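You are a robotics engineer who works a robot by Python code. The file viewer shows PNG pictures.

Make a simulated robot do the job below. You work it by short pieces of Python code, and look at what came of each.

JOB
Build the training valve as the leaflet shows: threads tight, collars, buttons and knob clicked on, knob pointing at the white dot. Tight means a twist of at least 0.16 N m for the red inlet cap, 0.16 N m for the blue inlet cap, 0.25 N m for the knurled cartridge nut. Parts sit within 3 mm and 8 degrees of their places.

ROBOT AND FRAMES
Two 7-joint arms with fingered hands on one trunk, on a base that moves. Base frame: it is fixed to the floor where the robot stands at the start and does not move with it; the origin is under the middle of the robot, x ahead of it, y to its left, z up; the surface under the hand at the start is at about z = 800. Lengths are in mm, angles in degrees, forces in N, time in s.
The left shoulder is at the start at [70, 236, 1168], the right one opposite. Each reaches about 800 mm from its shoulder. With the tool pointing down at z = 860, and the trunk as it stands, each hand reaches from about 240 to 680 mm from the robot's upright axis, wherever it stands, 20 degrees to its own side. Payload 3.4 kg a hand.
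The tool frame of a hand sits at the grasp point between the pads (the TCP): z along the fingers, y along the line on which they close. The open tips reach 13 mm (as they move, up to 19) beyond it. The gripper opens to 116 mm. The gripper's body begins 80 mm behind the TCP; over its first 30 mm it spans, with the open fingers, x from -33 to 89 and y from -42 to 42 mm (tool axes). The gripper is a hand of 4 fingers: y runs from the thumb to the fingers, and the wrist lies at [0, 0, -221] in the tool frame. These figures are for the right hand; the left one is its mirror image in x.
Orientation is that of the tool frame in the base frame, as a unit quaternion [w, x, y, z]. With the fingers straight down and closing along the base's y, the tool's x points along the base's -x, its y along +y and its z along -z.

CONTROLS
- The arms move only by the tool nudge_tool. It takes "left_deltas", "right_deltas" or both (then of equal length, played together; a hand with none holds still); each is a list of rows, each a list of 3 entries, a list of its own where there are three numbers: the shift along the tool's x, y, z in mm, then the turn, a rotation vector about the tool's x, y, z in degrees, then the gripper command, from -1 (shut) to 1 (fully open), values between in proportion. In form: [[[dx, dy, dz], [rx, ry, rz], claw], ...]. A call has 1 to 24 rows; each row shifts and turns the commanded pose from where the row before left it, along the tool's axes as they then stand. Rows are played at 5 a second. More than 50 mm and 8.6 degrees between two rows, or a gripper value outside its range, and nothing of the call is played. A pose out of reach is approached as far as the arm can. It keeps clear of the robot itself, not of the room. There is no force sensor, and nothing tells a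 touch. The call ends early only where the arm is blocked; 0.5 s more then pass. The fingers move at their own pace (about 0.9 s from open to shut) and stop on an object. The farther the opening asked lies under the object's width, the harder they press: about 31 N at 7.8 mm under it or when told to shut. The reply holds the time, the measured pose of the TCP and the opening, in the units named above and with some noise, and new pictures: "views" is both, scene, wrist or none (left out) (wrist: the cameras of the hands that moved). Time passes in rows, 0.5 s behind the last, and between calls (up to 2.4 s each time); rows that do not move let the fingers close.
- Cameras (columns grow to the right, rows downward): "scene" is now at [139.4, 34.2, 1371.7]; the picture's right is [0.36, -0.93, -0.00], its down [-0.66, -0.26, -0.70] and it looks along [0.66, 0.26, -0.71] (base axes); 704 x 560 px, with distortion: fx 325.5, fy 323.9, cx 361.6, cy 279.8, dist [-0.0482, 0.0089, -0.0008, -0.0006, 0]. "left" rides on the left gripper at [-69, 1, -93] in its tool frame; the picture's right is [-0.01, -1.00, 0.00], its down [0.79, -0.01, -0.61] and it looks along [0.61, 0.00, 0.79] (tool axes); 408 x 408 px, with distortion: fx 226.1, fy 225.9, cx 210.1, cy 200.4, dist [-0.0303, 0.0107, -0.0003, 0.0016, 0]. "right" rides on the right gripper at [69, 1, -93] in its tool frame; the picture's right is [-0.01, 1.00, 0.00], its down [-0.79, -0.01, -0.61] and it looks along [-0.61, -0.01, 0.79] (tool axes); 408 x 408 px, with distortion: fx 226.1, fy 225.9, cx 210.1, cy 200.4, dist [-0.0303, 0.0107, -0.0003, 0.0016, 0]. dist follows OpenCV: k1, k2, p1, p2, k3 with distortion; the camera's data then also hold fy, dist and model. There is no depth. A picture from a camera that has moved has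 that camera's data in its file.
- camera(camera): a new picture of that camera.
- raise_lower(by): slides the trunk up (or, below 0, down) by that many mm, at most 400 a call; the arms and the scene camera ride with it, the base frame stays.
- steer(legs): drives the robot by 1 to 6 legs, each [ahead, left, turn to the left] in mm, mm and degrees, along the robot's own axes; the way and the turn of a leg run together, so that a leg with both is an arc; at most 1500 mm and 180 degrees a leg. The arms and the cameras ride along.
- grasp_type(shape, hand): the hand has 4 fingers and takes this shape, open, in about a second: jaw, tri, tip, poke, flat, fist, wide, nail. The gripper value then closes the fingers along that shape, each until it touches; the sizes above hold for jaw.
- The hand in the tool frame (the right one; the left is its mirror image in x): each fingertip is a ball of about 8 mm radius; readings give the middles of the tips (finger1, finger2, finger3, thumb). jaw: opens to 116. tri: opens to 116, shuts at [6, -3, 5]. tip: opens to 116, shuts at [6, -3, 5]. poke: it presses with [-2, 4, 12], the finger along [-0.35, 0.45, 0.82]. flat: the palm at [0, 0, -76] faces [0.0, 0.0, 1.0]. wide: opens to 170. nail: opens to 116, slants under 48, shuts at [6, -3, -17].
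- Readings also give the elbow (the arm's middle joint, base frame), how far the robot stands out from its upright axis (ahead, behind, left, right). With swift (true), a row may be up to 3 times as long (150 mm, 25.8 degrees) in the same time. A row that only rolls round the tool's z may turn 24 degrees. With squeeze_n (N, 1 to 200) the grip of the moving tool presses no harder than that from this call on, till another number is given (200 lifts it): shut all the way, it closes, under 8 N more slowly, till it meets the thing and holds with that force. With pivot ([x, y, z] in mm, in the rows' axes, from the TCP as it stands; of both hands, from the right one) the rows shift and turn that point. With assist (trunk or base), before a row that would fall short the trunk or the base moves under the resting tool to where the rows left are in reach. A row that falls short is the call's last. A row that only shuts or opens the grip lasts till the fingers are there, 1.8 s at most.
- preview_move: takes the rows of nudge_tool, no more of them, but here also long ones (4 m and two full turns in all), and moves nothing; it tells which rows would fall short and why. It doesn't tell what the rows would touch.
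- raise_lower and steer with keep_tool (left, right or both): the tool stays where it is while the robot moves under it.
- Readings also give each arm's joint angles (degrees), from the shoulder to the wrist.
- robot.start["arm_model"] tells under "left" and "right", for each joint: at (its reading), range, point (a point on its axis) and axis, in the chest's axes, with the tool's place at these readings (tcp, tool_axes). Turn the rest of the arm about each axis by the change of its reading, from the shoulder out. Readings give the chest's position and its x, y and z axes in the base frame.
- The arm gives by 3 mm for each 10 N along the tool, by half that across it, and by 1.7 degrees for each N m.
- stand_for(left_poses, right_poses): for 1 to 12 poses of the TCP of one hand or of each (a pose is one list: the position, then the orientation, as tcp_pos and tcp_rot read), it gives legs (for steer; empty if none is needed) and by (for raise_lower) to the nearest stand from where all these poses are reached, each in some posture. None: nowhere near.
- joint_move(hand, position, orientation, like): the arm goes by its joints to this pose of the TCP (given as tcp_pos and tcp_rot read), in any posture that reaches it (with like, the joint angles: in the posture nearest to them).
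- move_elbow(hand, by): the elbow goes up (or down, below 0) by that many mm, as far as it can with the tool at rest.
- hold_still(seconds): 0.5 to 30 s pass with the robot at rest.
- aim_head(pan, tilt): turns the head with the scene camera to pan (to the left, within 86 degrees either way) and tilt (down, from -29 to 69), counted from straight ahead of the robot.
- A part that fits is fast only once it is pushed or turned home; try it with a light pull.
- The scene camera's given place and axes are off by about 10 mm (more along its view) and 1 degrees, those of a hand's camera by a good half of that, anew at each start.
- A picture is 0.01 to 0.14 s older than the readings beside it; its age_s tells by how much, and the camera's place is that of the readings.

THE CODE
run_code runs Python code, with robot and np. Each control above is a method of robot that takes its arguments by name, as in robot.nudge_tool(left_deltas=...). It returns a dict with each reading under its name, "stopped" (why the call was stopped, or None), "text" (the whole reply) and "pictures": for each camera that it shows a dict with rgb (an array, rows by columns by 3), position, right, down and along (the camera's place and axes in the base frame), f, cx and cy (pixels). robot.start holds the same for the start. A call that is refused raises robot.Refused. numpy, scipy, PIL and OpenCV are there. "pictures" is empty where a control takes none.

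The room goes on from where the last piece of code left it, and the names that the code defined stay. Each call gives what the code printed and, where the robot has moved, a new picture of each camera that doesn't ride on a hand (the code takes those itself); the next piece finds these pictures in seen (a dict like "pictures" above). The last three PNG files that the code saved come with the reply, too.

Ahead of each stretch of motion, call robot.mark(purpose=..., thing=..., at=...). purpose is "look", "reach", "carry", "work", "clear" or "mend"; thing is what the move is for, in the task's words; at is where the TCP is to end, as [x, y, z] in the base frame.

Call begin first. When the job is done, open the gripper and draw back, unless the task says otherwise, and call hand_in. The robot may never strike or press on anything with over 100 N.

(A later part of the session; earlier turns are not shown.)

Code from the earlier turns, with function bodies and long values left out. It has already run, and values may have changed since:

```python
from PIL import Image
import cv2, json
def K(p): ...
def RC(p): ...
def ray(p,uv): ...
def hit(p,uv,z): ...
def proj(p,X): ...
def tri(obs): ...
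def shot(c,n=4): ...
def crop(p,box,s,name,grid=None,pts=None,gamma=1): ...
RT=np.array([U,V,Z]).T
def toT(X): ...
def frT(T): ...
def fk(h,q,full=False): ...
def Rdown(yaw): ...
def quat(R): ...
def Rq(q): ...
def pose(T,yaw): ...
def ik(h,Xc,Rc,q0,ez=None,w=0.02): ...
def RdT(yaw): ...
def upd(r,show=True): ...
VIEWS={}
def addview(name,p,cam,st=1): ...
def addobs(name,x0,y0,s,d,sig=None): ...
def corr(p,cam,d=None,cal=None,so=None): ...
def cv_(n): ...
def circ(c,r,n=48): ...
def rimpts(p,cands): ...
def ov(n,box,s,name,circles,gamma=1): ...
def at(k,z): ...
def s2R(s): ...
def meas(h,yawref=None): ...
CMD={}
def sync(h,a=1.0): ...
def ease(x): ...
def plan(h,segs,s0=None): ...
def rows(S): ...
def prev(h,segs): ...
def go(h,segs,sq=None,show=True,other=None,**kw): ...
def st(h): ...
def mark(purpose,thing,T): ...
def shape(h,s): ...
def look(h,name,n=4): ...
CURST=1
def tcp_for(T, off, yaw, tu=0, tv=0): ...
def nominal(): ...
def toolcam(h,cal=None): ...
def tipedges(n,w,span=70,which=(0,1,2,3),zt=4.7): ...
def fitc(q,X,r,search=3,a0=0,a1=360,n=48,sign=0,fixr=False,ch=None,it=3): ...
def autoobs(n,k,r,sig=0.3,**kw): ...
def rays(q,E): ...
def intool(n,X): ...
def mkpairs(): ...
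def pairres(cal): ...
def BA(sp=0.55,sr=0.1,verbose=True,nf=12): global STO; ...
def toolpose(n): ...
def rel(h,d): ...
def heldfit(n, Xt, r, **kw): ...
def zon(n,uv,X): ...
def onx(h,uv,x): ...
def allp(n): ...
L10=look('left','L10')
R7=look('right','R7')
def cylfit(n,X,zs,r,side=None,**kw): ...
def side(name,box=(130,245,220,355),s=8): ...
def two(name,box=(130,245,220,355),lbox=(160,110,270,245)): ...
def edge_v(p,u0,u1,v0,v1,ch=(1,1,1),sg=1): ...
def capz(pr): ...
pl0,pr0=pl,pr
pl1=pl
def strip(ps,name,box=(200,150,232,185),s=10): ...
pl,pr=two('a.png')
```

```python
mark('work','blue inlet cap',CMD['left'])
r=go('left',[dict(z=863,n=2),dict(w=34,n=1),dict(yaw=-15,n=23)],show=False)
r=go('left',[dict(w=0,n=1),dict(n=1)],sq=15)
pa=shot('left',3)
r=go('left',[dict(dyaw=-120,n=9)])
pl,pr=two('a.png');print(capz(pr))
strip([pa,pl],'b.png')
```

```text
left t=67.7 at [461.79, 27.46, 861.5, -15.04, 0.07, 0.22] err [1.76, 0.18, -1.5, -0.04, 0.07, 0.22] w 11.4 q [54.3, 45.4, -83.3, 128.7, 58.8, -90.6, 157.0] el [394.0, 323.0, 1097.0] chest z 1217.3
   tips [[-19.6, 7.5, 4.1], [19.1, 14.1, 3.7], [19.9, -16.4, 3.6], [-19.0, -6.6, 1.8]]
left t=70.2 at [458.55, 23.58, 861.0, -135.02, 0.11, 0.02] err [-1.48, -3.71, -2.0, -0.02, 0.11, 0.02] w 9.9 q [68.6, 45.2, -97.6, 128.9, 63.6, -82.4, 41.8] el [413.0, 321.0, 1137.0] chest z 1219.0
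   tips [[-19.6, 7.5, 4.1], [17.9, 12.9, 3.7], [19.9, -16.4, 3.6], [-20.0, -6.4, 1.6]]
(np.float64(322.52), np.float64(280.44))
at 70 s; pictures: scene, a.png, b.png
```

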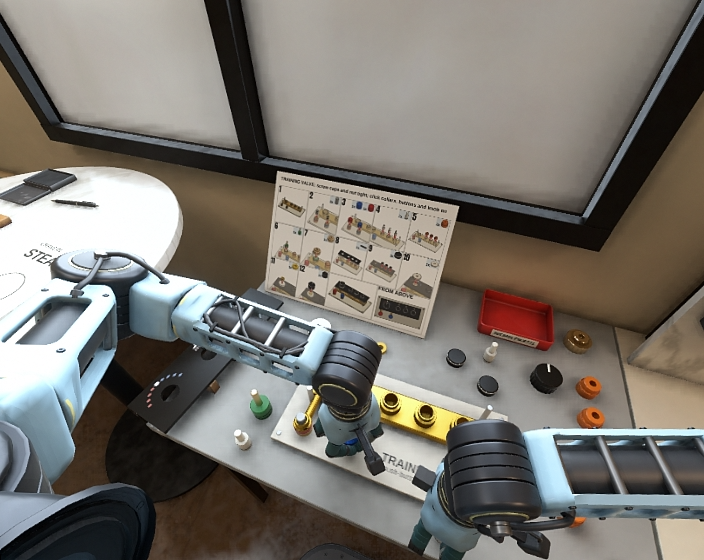

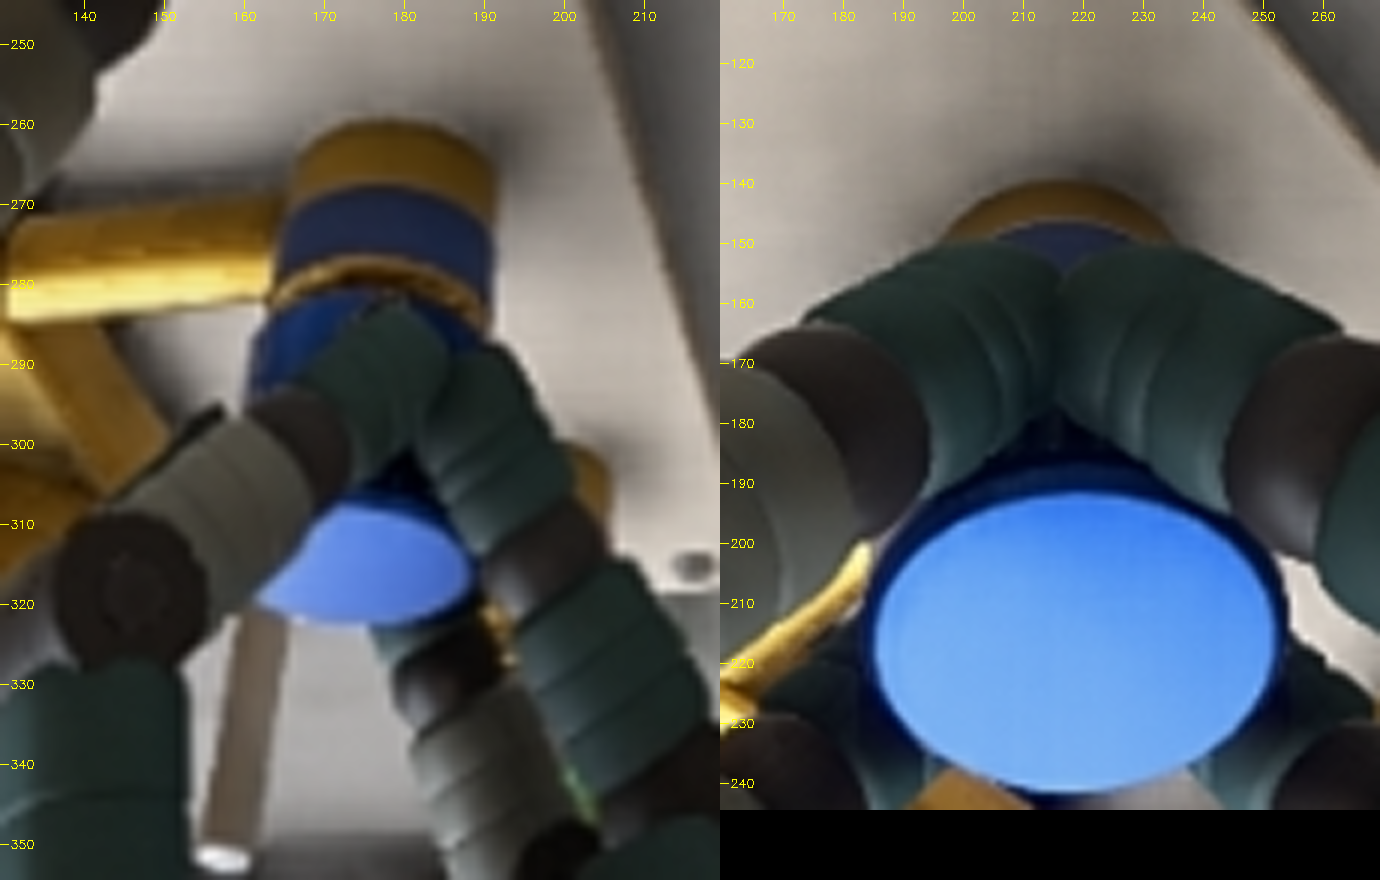

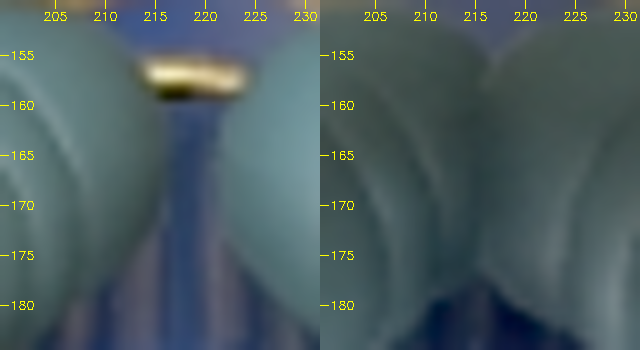

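```python
def tmpview(p,h): addview('tmp',p,h,CURST);VIEWS['tmp']['obs']={};return 'tmp'
for p in [L10,pl0,pl1,pa,pl]:
    o=heldfit(tmpview(p,'left'),[1.5,0,-6],17.4,search=5,fixr=False);print(o['t'],round(o['r'],2),round(o['res'],2))
def reg(a,b,box):
    x0,y0,x1,y1=box;A=a['rgb'].astype(np.float32).mean(2);B=b['rgb'].astype(np.float32).mean(2)
    M=np.float32([[1,0,x0],[0,1,y0]]);_,M=cv2.findTransformECC(A[y0:y1,x0:x1],B,M,cv2.MOTION_TRANSLATION,(3,60,1e-5),None,1);return M[0,2]-x0,M[1,2]-y0
for q in [R7,pr0,pr]: print(np.round(reg(R7,q,(158,252,196,275)),2).tolist(),capz(q))
```

```text
[-0.3  0.1 -6. ] 17.26 0.1
[ 1.4 -0.2 -6. ] 16.23 0.06
[ 0.3  0.4 -6. ] 17.42 0.07
[ 4.5 -0.2 -6. ] 17.95 0.21
[ 4.2 -1.  -6. ] 17.93 0.23
[0.0, 0.0] (np.float64(327.38), np.float64(278.59))
[0.44999998807907104, -0.4099999964237213] (np.float64(323.4), np.float64(281.39))
[0.550000011920929, 0.1899999976158142] (np.float64(322.52), np.float64(280.44))
at 70 s; pictures: none, as the robot has not moved
```

```python
def screw(h,deg,piv,n=None,show=True,sq=None):
    n=n or int(np.ceil(abs(deg)/15.))
    e=np.diff(ease(np.arange(n+1)/n))*deg
    c=CMD[h];ax=c[:3]+RT.T@s2R(c)@np.array(piv,float)
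    kw={} if sq is None else dict(squeeze_n=sq)
    r=robot.nudge_tool(**{h+'_deltas':[[[0,0,0],[0,0,float(x)],float(np.clip(c[6]/58-1,-1,1))] for x in e]},pivot=[float(x) for x in piv],**kw)
    upd(r,False);c[3]-=deg;c[:3]=ax-RT.T@s2R(c)@np.array(piv,float)
    if r['stopped']: print('STOPPED',r['stopped'],r['text'])
    if show: st(h)
    return r
piv=[2,-0.3,0]
p=tcp_for([458.7,26.6,860.5],piv,CMD['left'][3]);print(p)
r=go('left',[dict(p=p,n=2)],show=False)
pb=shot('left',3)
screw('left',100,piv)
pl,pr=two('a.png');print(capz(pr),reg(R7,pr,(158,252,196,275)))
strip([pb,pl],'b.png',(195,165,240,197),12)
```

```text
[457.5  25.  860.5]
left t=72.9 at [458.0, 27.66, 860.2, -234.96, -0.07, -0.09] err [0.69, -0.41, -0.3, 0.04, -0.07, -0.09] w 9.5 q [79.4, 44.0, -108.6, 129.5, 66.7, -75.4, -54.9] el [426.0, 317.0, 1170.0] chest z 1217.6
   tips [[-18.8, 5.6, 4.4], [18.1, 13.0, 4.1], [19.5, -16.6, 3.9], [-20.0, -6.4, 1.6]]
(np.float64(321.31), np.float64(279.55)) (np.float32(0.30825806), np.float32(-0.06956482))
at 73 s; pictures: scene, a.png, b.png
```

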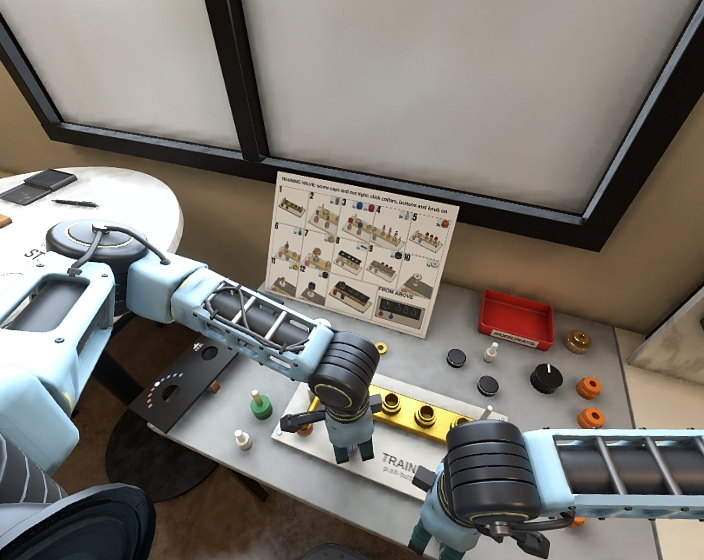

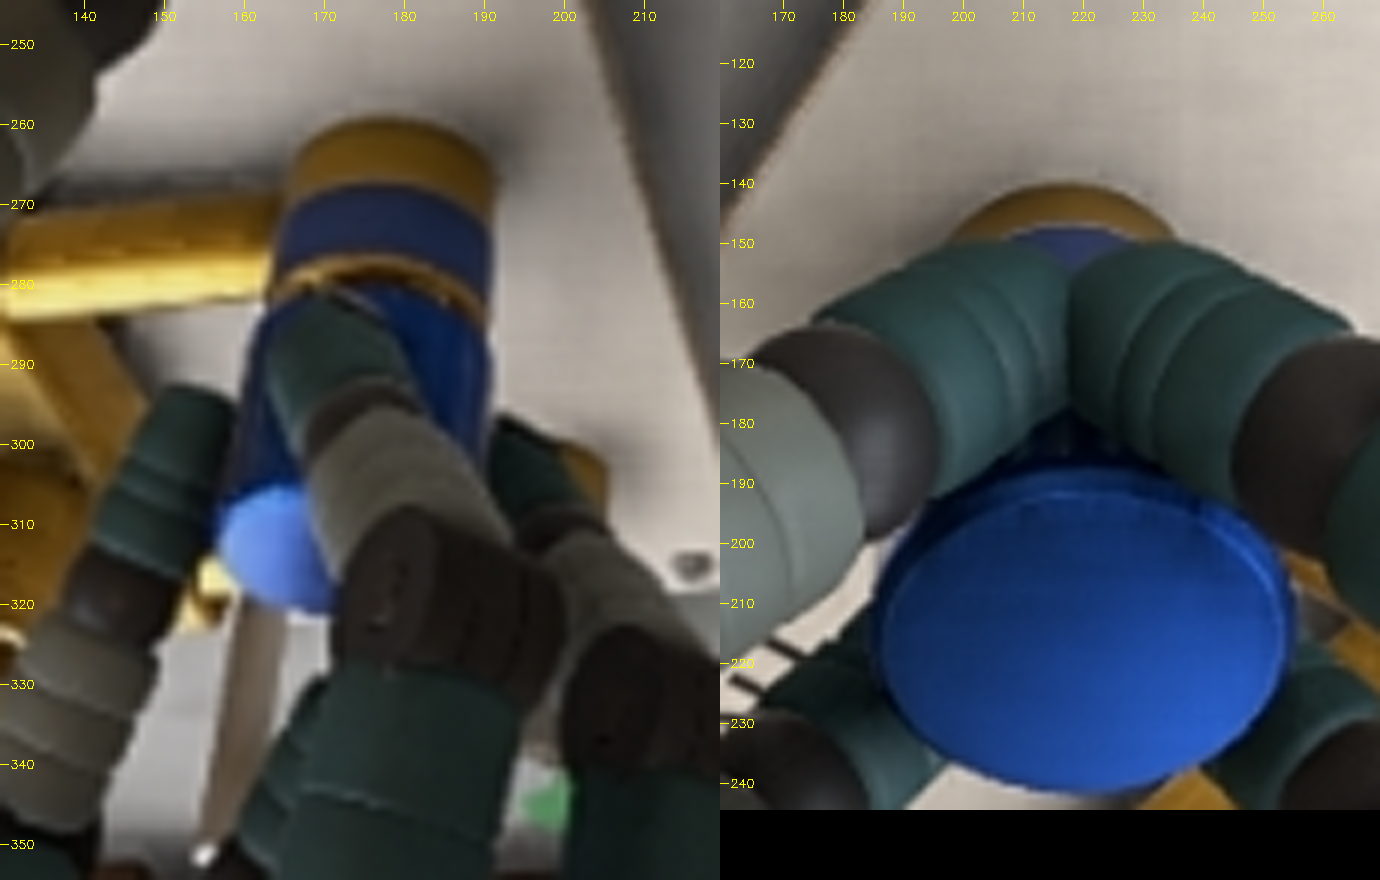

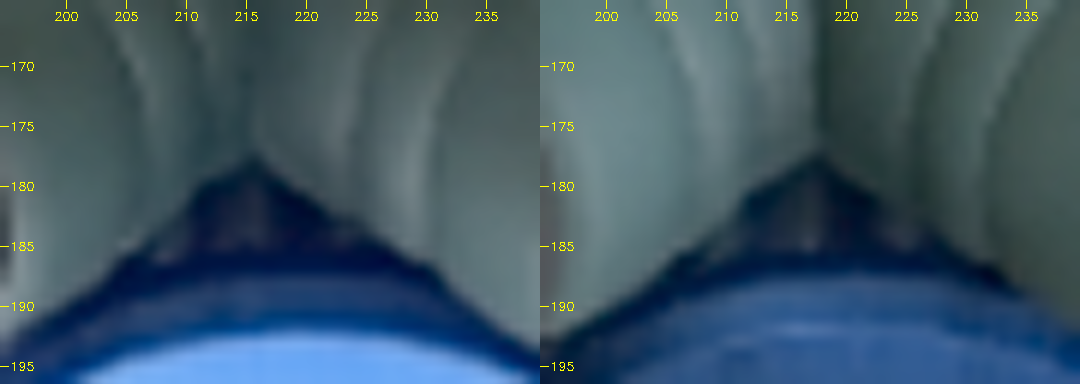

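```python
pb=pl
screw('left',114,piv)
pl,pr=two('a.png');print(capz(pr),reg(R7,pr,(158,252,196,275)))
strip([pb,pl],'b.png',(195,165,240,197),12)
```

```text
left t=75.1 at [461.18, 29.2, 859.6, -348.58, -0.09, 0.24] err [0.58, 1.93, -0.9, 0.42, -0.09, 0.24] w 10.0 q [92.4, 39.8, -120.3, 129.0, 72.4, -66.9, -166.1] el [444.0, 304.0, 1207.0] chest z 1213.4
   tips [[-18.8, 5.6, 4.4], [19.2, 13.0, 3.1], [18.9, -15.5, 4.4], [-19.5, -4.8, 0.6]]
(np.float64(320.58), np.float64(279.53)) (np.float32(0.16171265), np.float32(-0.4268341))
at 75 s; pictures: scene, a.png, b.png
```

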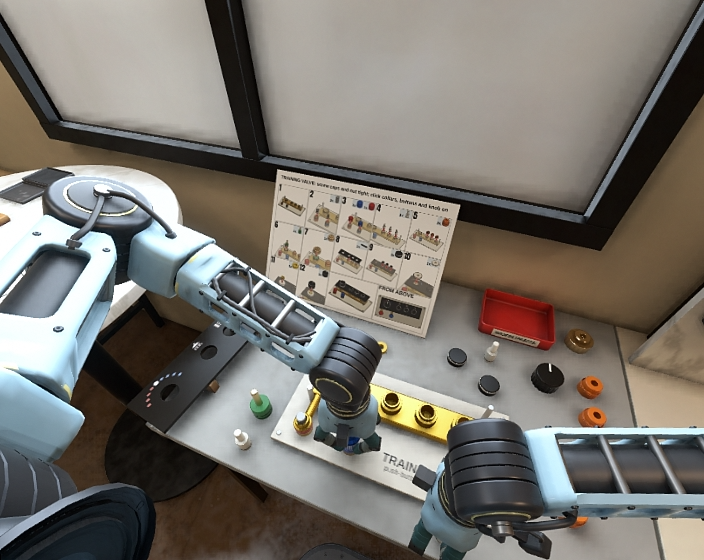

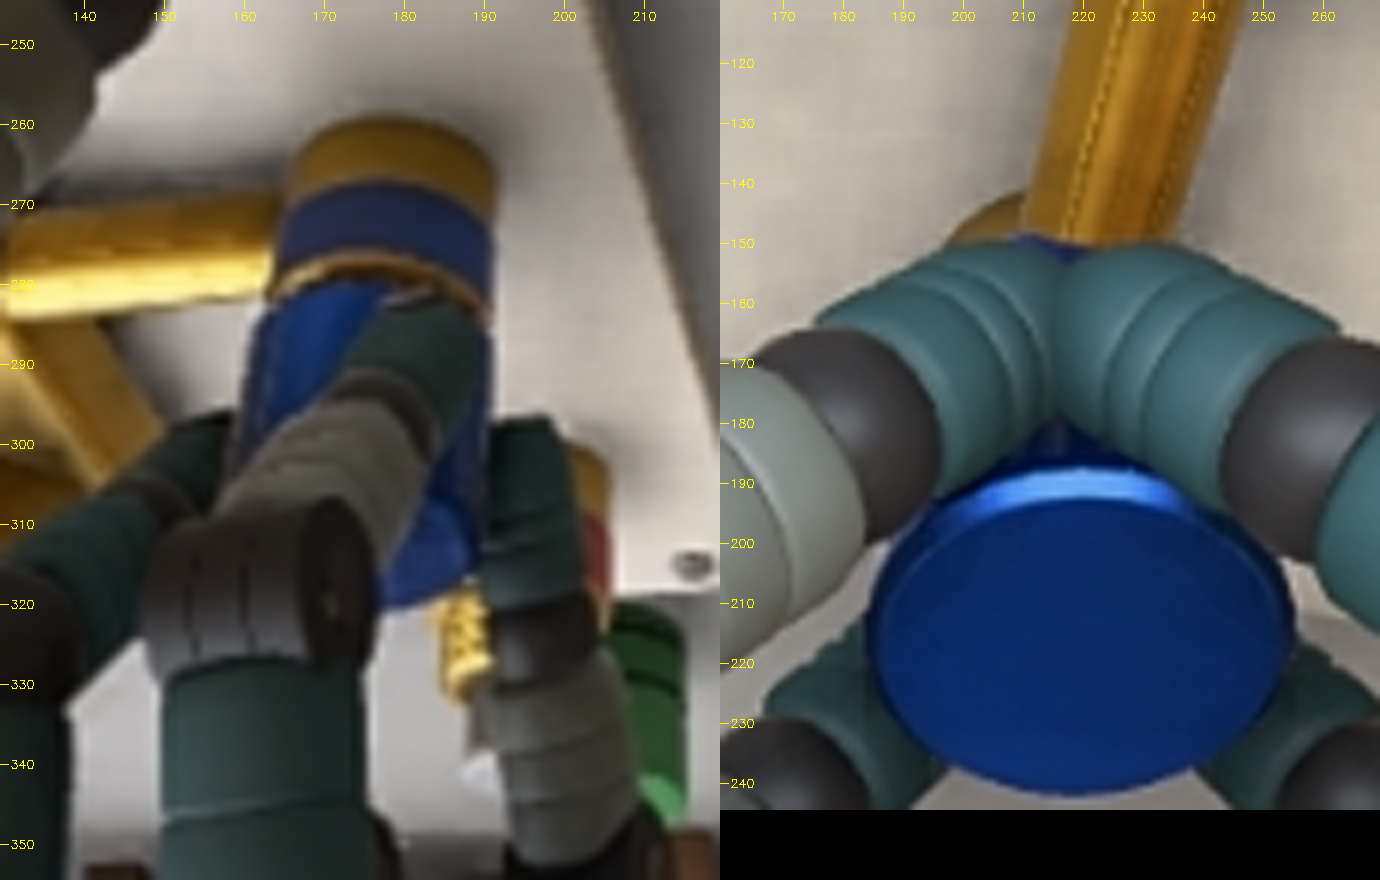

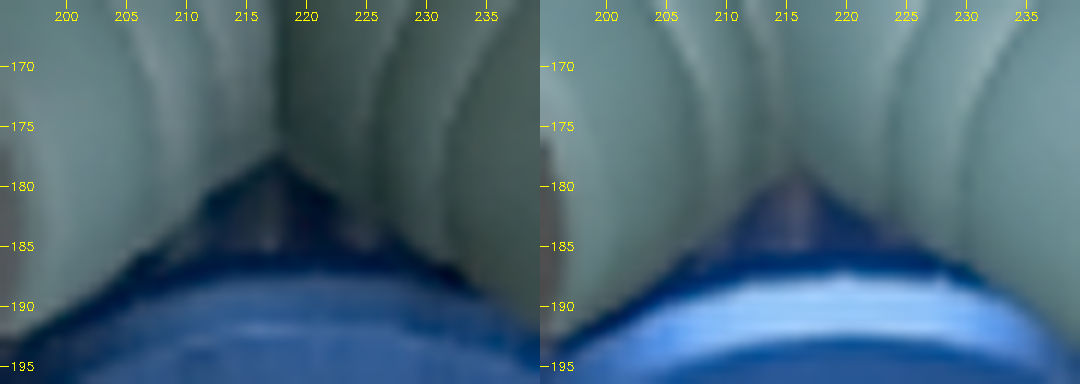

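```python
mark('work','blue inlet cap',[458.7,26.6,862])
r=go('left',[dict(w=34,n=1),dict(u=458.7,v=26.6,z=862,n=1)],show=False)
screw('left',-334,[0,0,0],n=23)
pl,pr=two('a.png');print(capz(pr),reg(R7,pr,(158,252,196,275)))
for z in (-4,-5,-6):
    o=heldfit(tmpview(pl,'left'),[0,0,z],17.4,search=4);print(o['t'],round(o['r'],2),round(o['res'],2))
```

```text
left t=81.8 at [457.92, 26.08, 862.1, -15.16, 0.14, 0.07] err [-0.78, -0.52, 0.1, -0.16, 0.14, 0.07] w 33.8 q [55.0, 45.3, -84.2, 129.0, 58.9, -90.4, 157.5] el [395.0, 320.0, 1100.0] chest z 1217.1
   tips [[-18.8, 25.6, 5.0], [19.3, 24.8, 6.0], [18.5, -25.0, 5.3], [-19.1, -25.0, 4.8]]
(np.float64(321.48), np.float64(280.36)) (np.float32(0.45370483), np.float32(0.10600281))
[ 2.   1.5 -4. ] 17.84 0.14
[ 1.2  1.5 -5. ] 17.64 0.15
[ 0.3  1.6 -6. ] 17.43 0.16
at 82 s; pictures: scene, a.png
```

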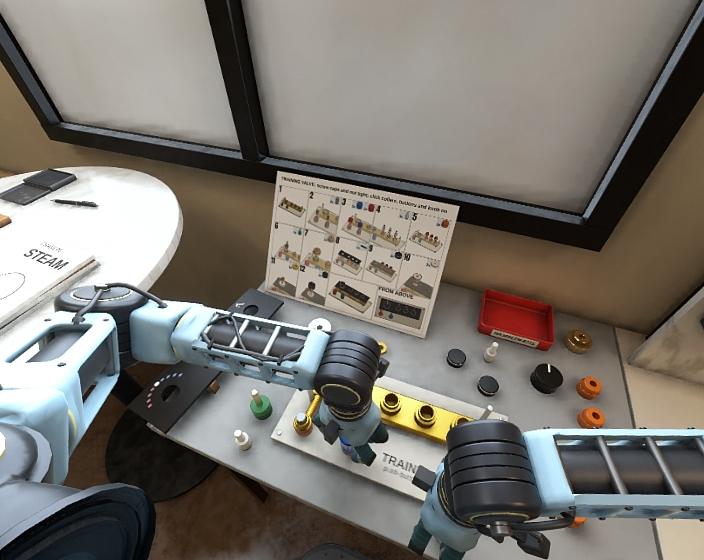

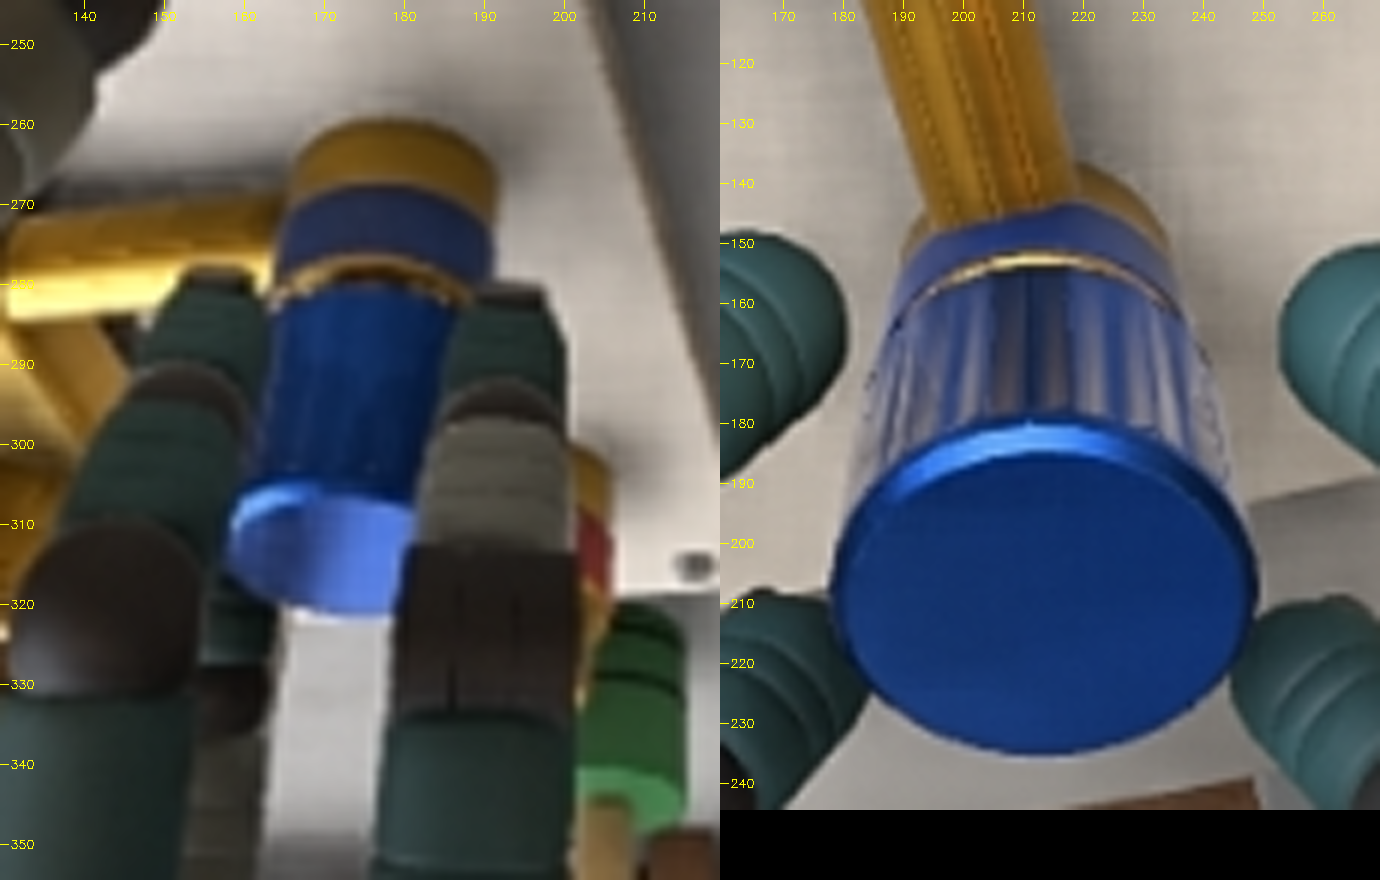

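```python
p=rel('left',[0.2,1.5,0]);mark('work','blue inlet cap',p)
r=go('left',[dict(p=p,n=1),dict(w=0,n=1),dict(n=2)],sq=15)
ps=[shot('left',3)]
screw('left',50,[0,0,0],n=5);ps.append(shot('left',3))
pl,pr=two('a.png');print(capz(pr),reg(R7,pr,(158,252,196,275)))
strip(ps,'b.png')
```

```text
left t=83.5 at [458.79, 26.92, 860.6, -15.16, 0.14, 0.07] err [-0.11, -1.18, -1.4, -0.16, 0.14, 0.07] w 13.1 q [54.9, 45.7, -84.2, 129.1, 58.8, -90.1, 157.2] el [392.0, 324.0, 1098.0] chest z 1217.1
   tips [[-19.0, 12.8, 3.6], [18.4, 10.6, 2.5], [18.8, -13.0, 4.4], [-19.7, -11.6, 2.8]]
left t=85.9 at [459.17, 27.09, 860.7, -64.89, 0.23, 0.25] err [0.28, -1.01, -1.3, 0.11, 0.23, 0.25] w 12.7 q [61.5, 46.0, -90.6, 129.2, 61.2, -86.6, 109.6] el [402.0, 325.0, 1114.0] chest z 1216.6
   tips [[-19.0, 12.8, 3.6], [18.4, 10.6, 2.5], [18.8, -11.9, 4.5], [-19.7, -11.6, 2.8]]
(np.float64(321.62), np.float64(279.54)) (np.float32(0.677536), np.float32(-0.019165039))
at 86 s; pictures: scene, a.png, b.png
```

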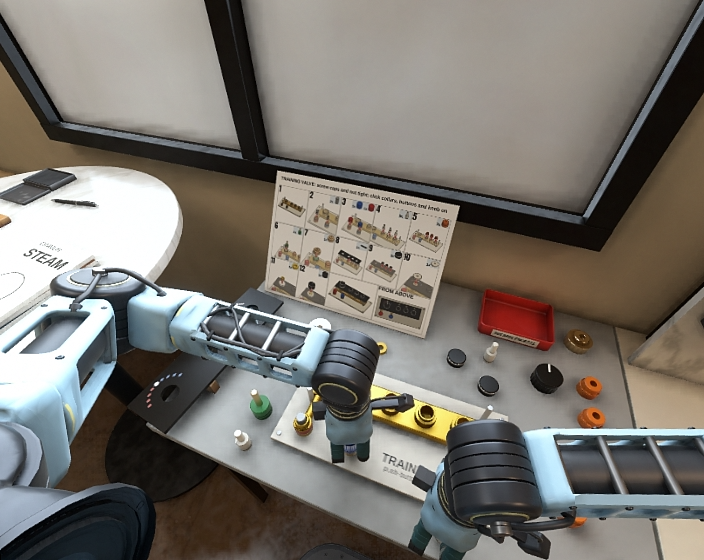

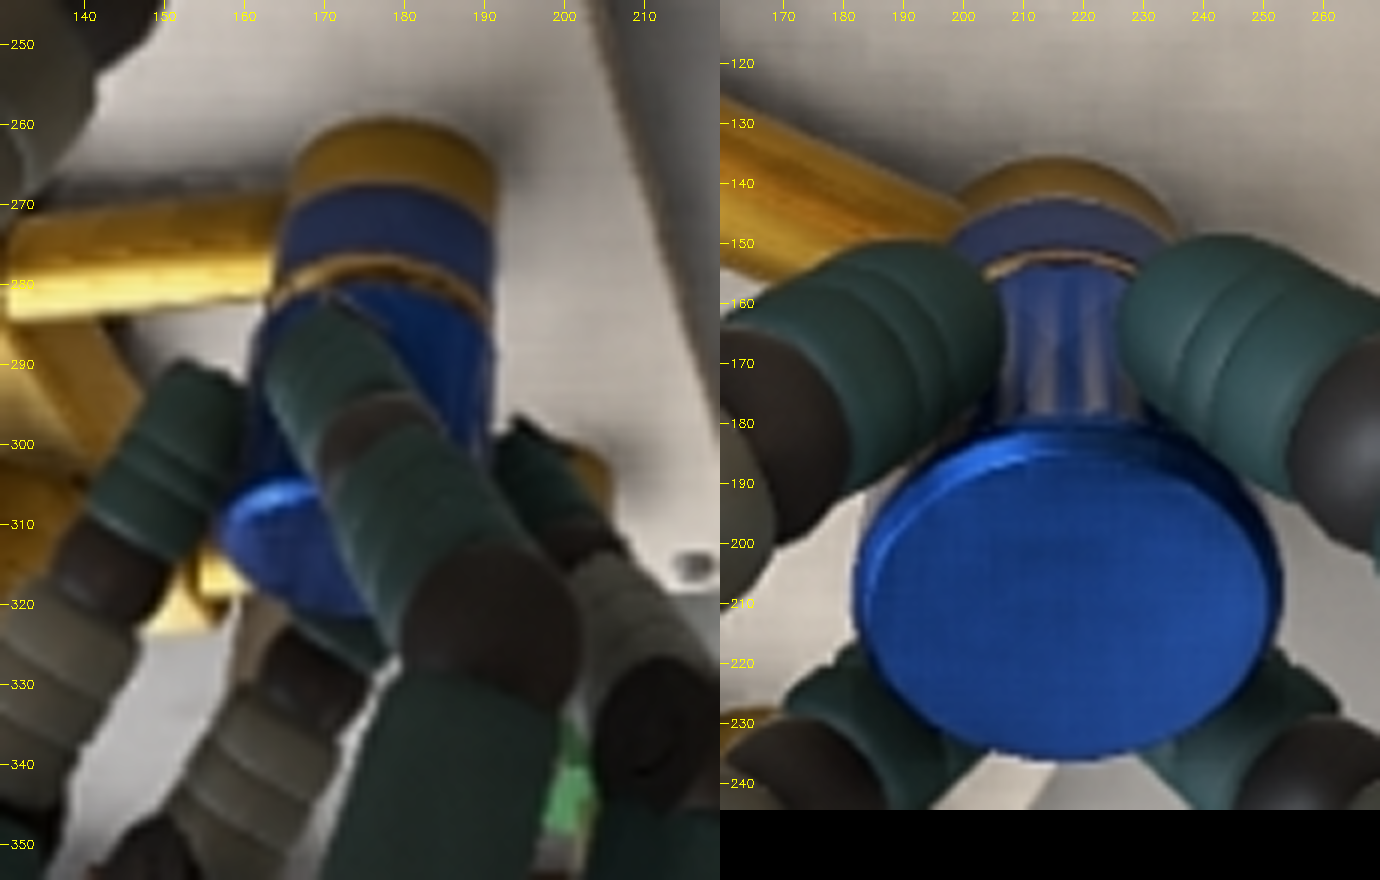

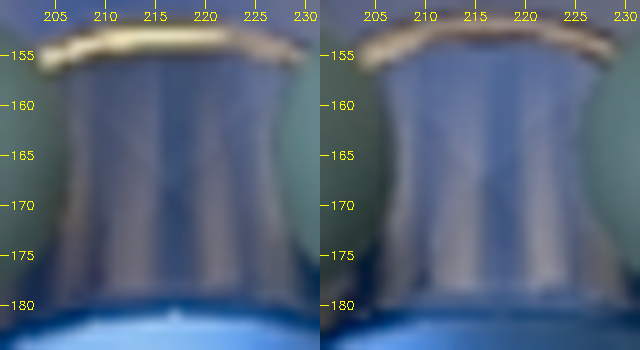

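```python
screw('left',6,[0,0,0],n=2);ps.append(shot('left',3))
strip(ps,'b.png')
```

```text
left t=86.8 at [458.95, 27.07, 860.5, -70.79, 0.17, 0.16] err [0.06, -1.03, -1.5, 0.21, 0.17, 0.16] w 12.7 q [62.0, 45.9, -91.1, 129.3, 61.4, -86.3, 104.0] el [401.0, 325.0, 1118.0] chest z 1216.6
   tips [[-19.0, 12.8, 3.6], [18.4, 10.6, 2.5], [18.8, -11.9, 4.5], [-20.0, -11.1, 3.5]]
at 87 s; pictures: scene, b.png
```

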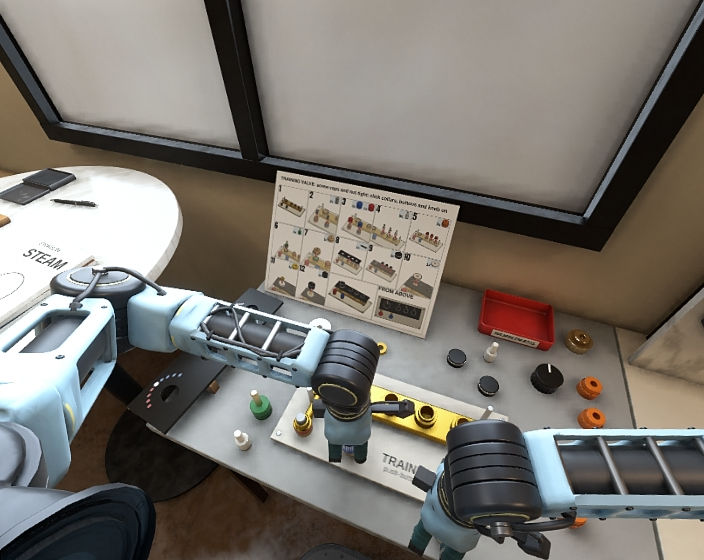

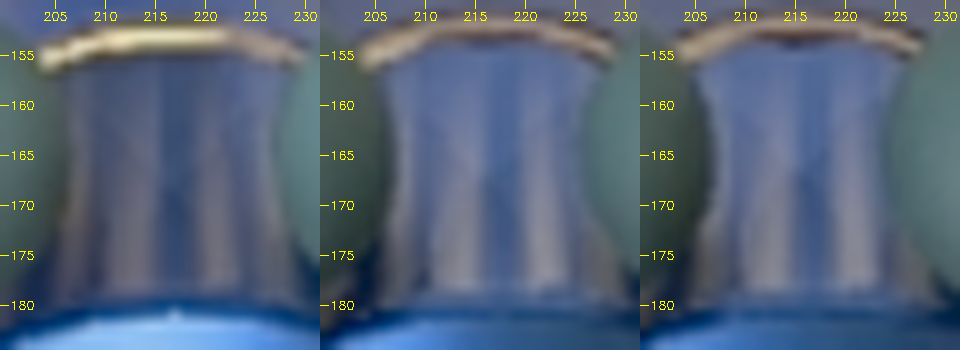

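```python
screw('left',8,[0,0,0],n=2);ps.append(shot('left',3))
screw('left',8,[0,0,0],n=2);ps.append(shot('left',3))
strip(ps[1:],'b.png')
```

```text
left t=87.8 at [459.08, 27.13, 860.5, -78.74, 0.19, 0.31] err [0.19, -0.97, -1.5, 0.26, 0.19, 0.31] w 12.7 q [62.7, 45.9, -91.8, 129.2, 61.7, -85.9, 96.1] el [406.0, 324.0, 1121.0] chest z 1216.6
   tips [[-19.0, 12.8, 3.6], [18.4, 10.6, 2.5], [18.8, -11.9, 4.5], [-20.0, -11.1, 3.5]]
left t=88.7 at [459.08, 27.13, 860.4, -87.01, 0.19, 0.13] err [0.19, -0.97, -1.6, -0.01, 0.19, 0.13] w 12.7 q [63.5, 45.9, -92.5, 129.3, 62.0, -85.5, 88.3] el [403.0, 324.0, 1122.0] chest z 1216.6
   tips [[-19.0, 12.8, 3.6], [18.4, 10.6, 2.5], [18.8, -11.9, 4.5], [-20.0, -11.1, 3.5]]
at 89 s; pictures: scene, b.png
```

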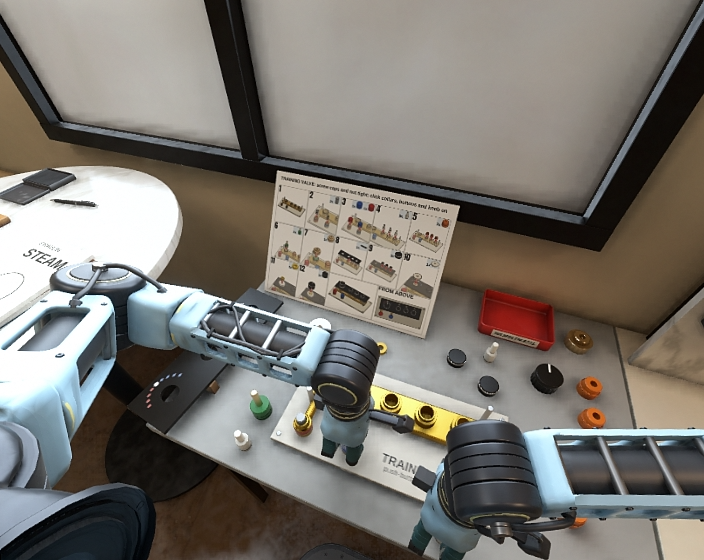

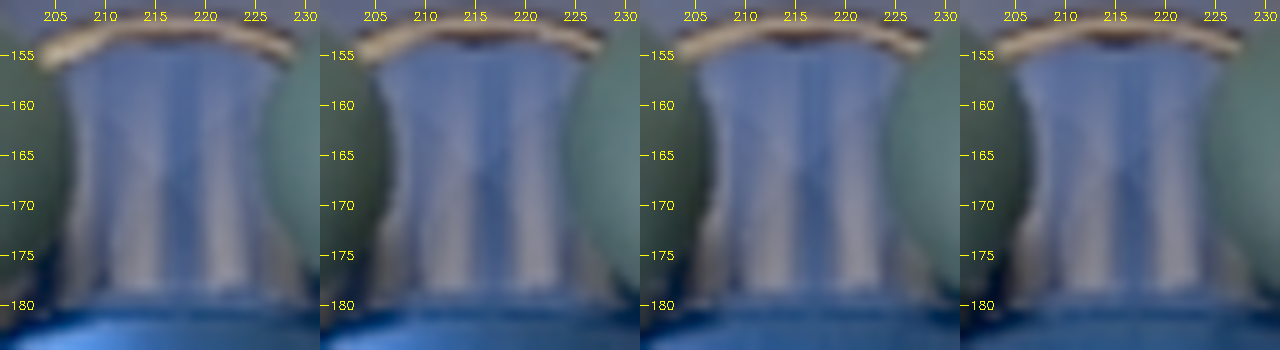

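```python
r=go('left',[dict(dz=-2,n=1)],show=False)
ps=[ps[-1]]
screw('left',109,[0,0,0]);ps.append(shot('left',3))
pl,pr=two('a.png');print(capz(pr),reg(R7,pr,(158,252,196,275)))
strip(ps,'b.png')
```

```text
left t=91.3 at [461.17, 26.42, 860.7, -196.19, -0.15, -0.07] err [2.27, -1.68, 0.7, -0.19, -0.15, -0.07] w 13.0 q [76.2, 44.8, -105.0, 129.4, 65.9, -77.5, -17.4] el [425.0, 323.0, 1160.0] chest z 1216.3
   tips [[-19.0, 12.8, 3.6], [19.3, 9.6, 3.0], [18.8, -11.9, 4.5], [-19.7, -10.7, 2.6]]
(np.float64(320.59), np.float64(279.58)) (np.float32(1.128128), np.float32(0.0927124))
at 91 s; pictures: scene, a.png, b.png
```

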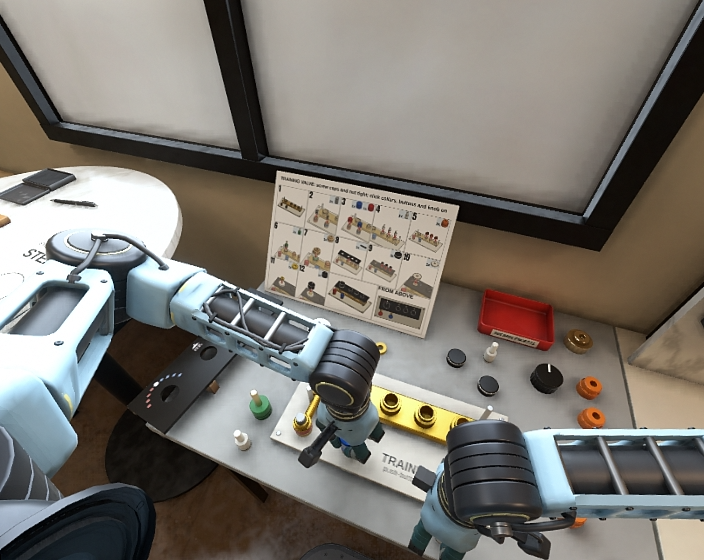

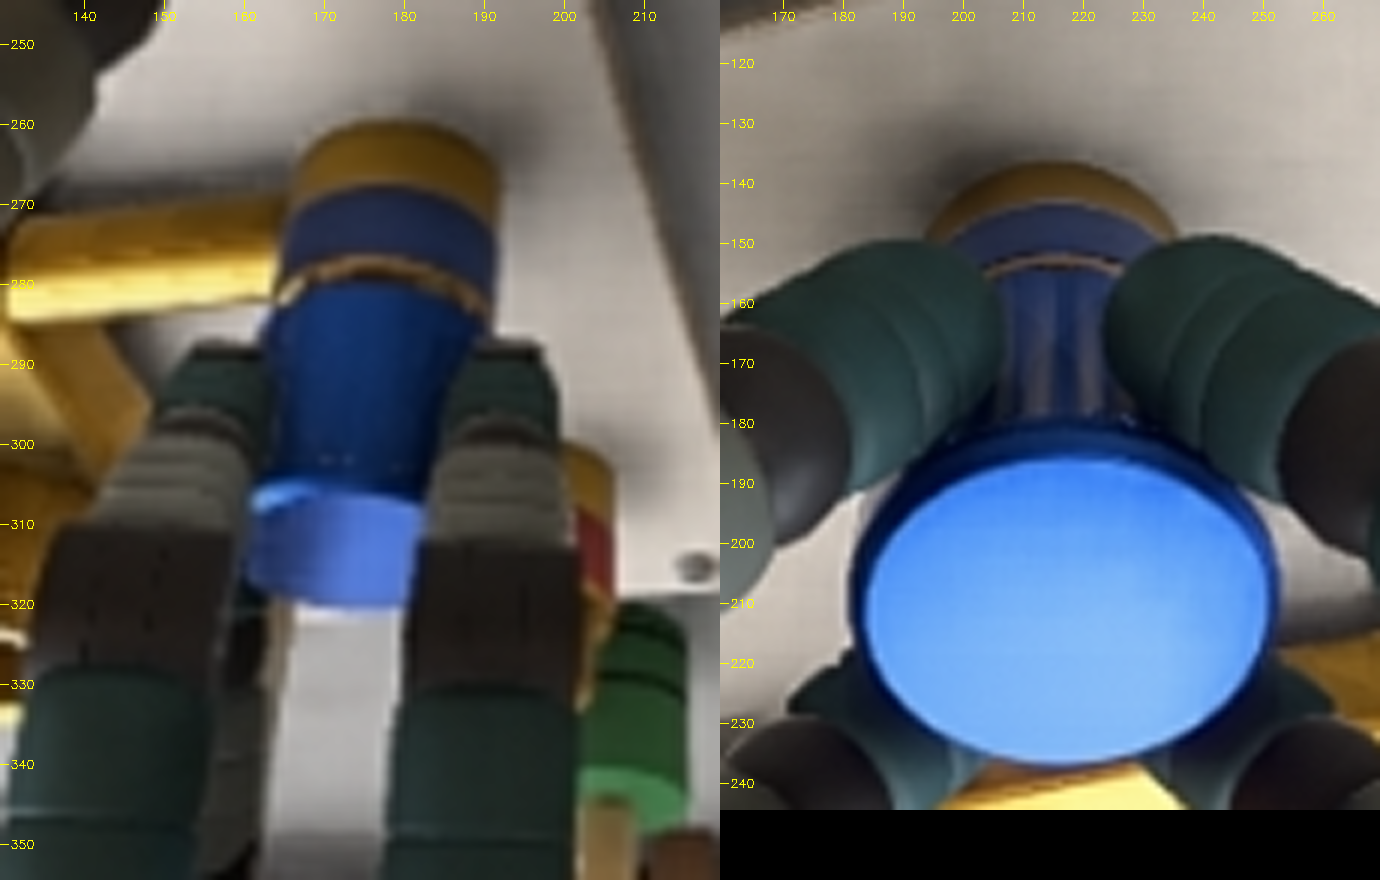

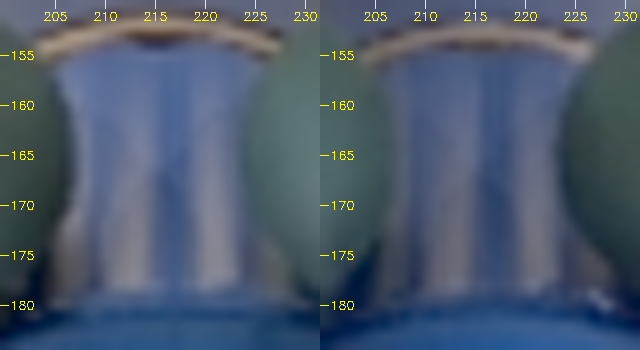

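```python
ps=[ps[-1]]
screw('left',153,[0,0,0]);ps.append(shot('left',3))
pl,pr=two('a.png');print(capz(pr),reg(R7,pr,(158,252,196,275)))
strip(ps,'b.png')
```

```text
left t=94.0 at [457.82, 27.19, 860.5, -348.94, 0.01, 0.11] err [-1.08, -0.91, 0.5, 0.06, 0.01, 0.11] w 13.0 q [90.4, 40.1, -119.6, 129.0, 70.6, -67.4, -166.1] el [443.0, 303.0, 1205.0] chest z 1219.8
   tips [[-19.2, 12.6, 4.6], [19.3, 9.6, 3.0], [18.8, -11.9, 4.5], [-19.7, -10.7, 2.6]]
(np.float64(316.1), np.float64(279.41)) (np.float32(0.6273041), np.float32(0.1556549))
at 94 s; pictures: scene, a.png, b.png
```

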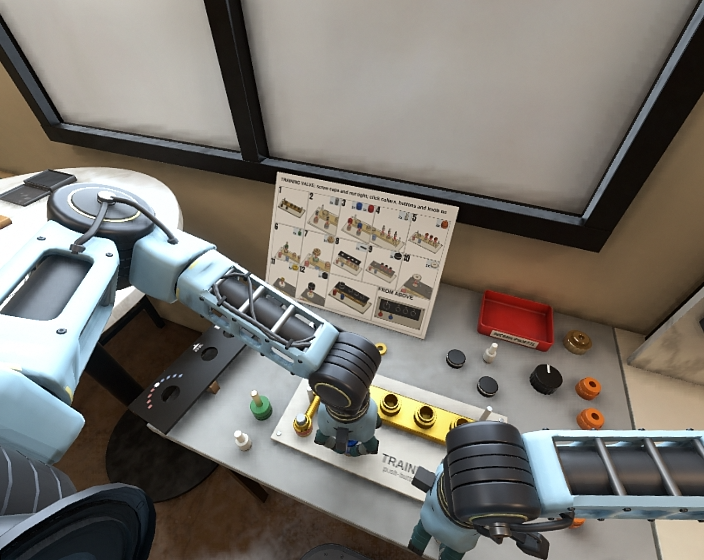

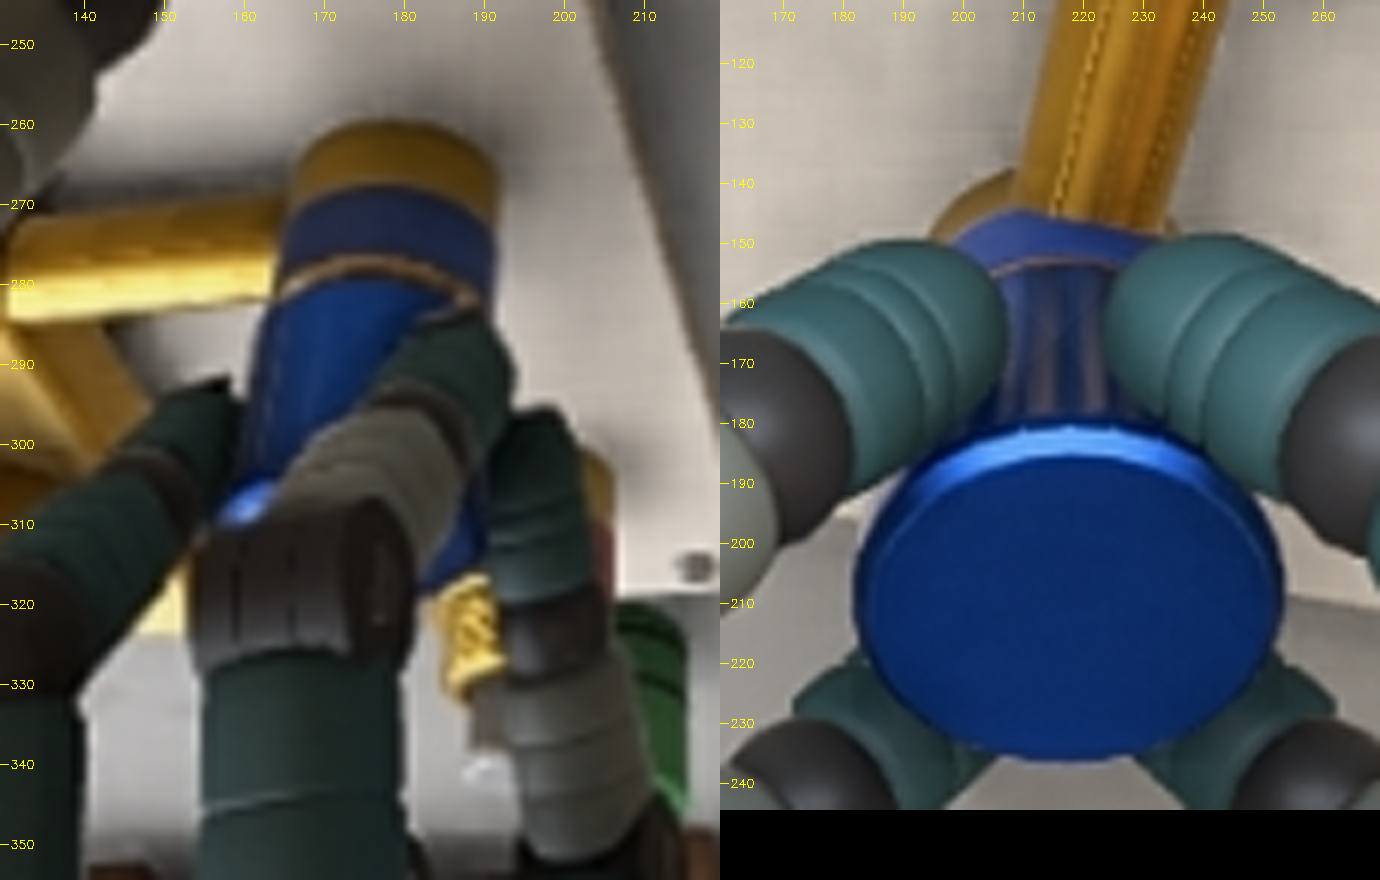

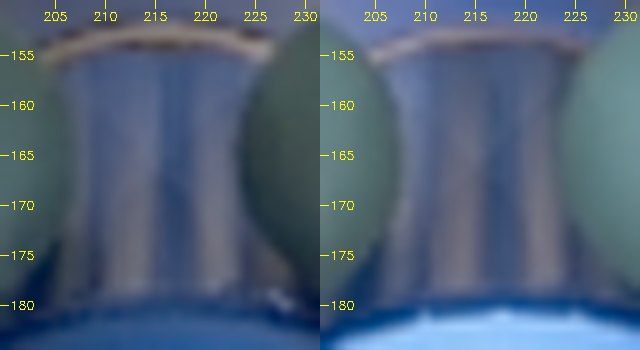

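```python
def regrip(h,back,z,w=34,r0=17.4,ztop=-5.5,sq=15,box=None):
    go(h,[dict(w=w,n=1),dict(z=z,n=1)],show=False)
    screw(h,-back,[0,0,0],n=int(np.ceil(back/14.8)),show=False)
    p=shot(h,3);o=heldfit(tmpview(p,h),[0,0,ztop],r0,search=4);print('open',o['t'],round(o['r'],2),round(o['res'],2))
    return p,o
mark('work','blue inlet cap',[458.9,27.8,860.5])
CMD_prev=CMD['left'].copy()
p,o=regrip('left',334,860.5)
pl,pr=two('a.png');print(capz(pr),reg(R7,pr,(158,252,196,275)))
```

```text
open [ 0.3 -0.5 -5.5] 17.61 0.15
(np.float64(319.64), np.float64(279.32)) (np.float32(0.43746948), np.float32(0.052597046))
at 101 s; pictures: scene, a.png
```

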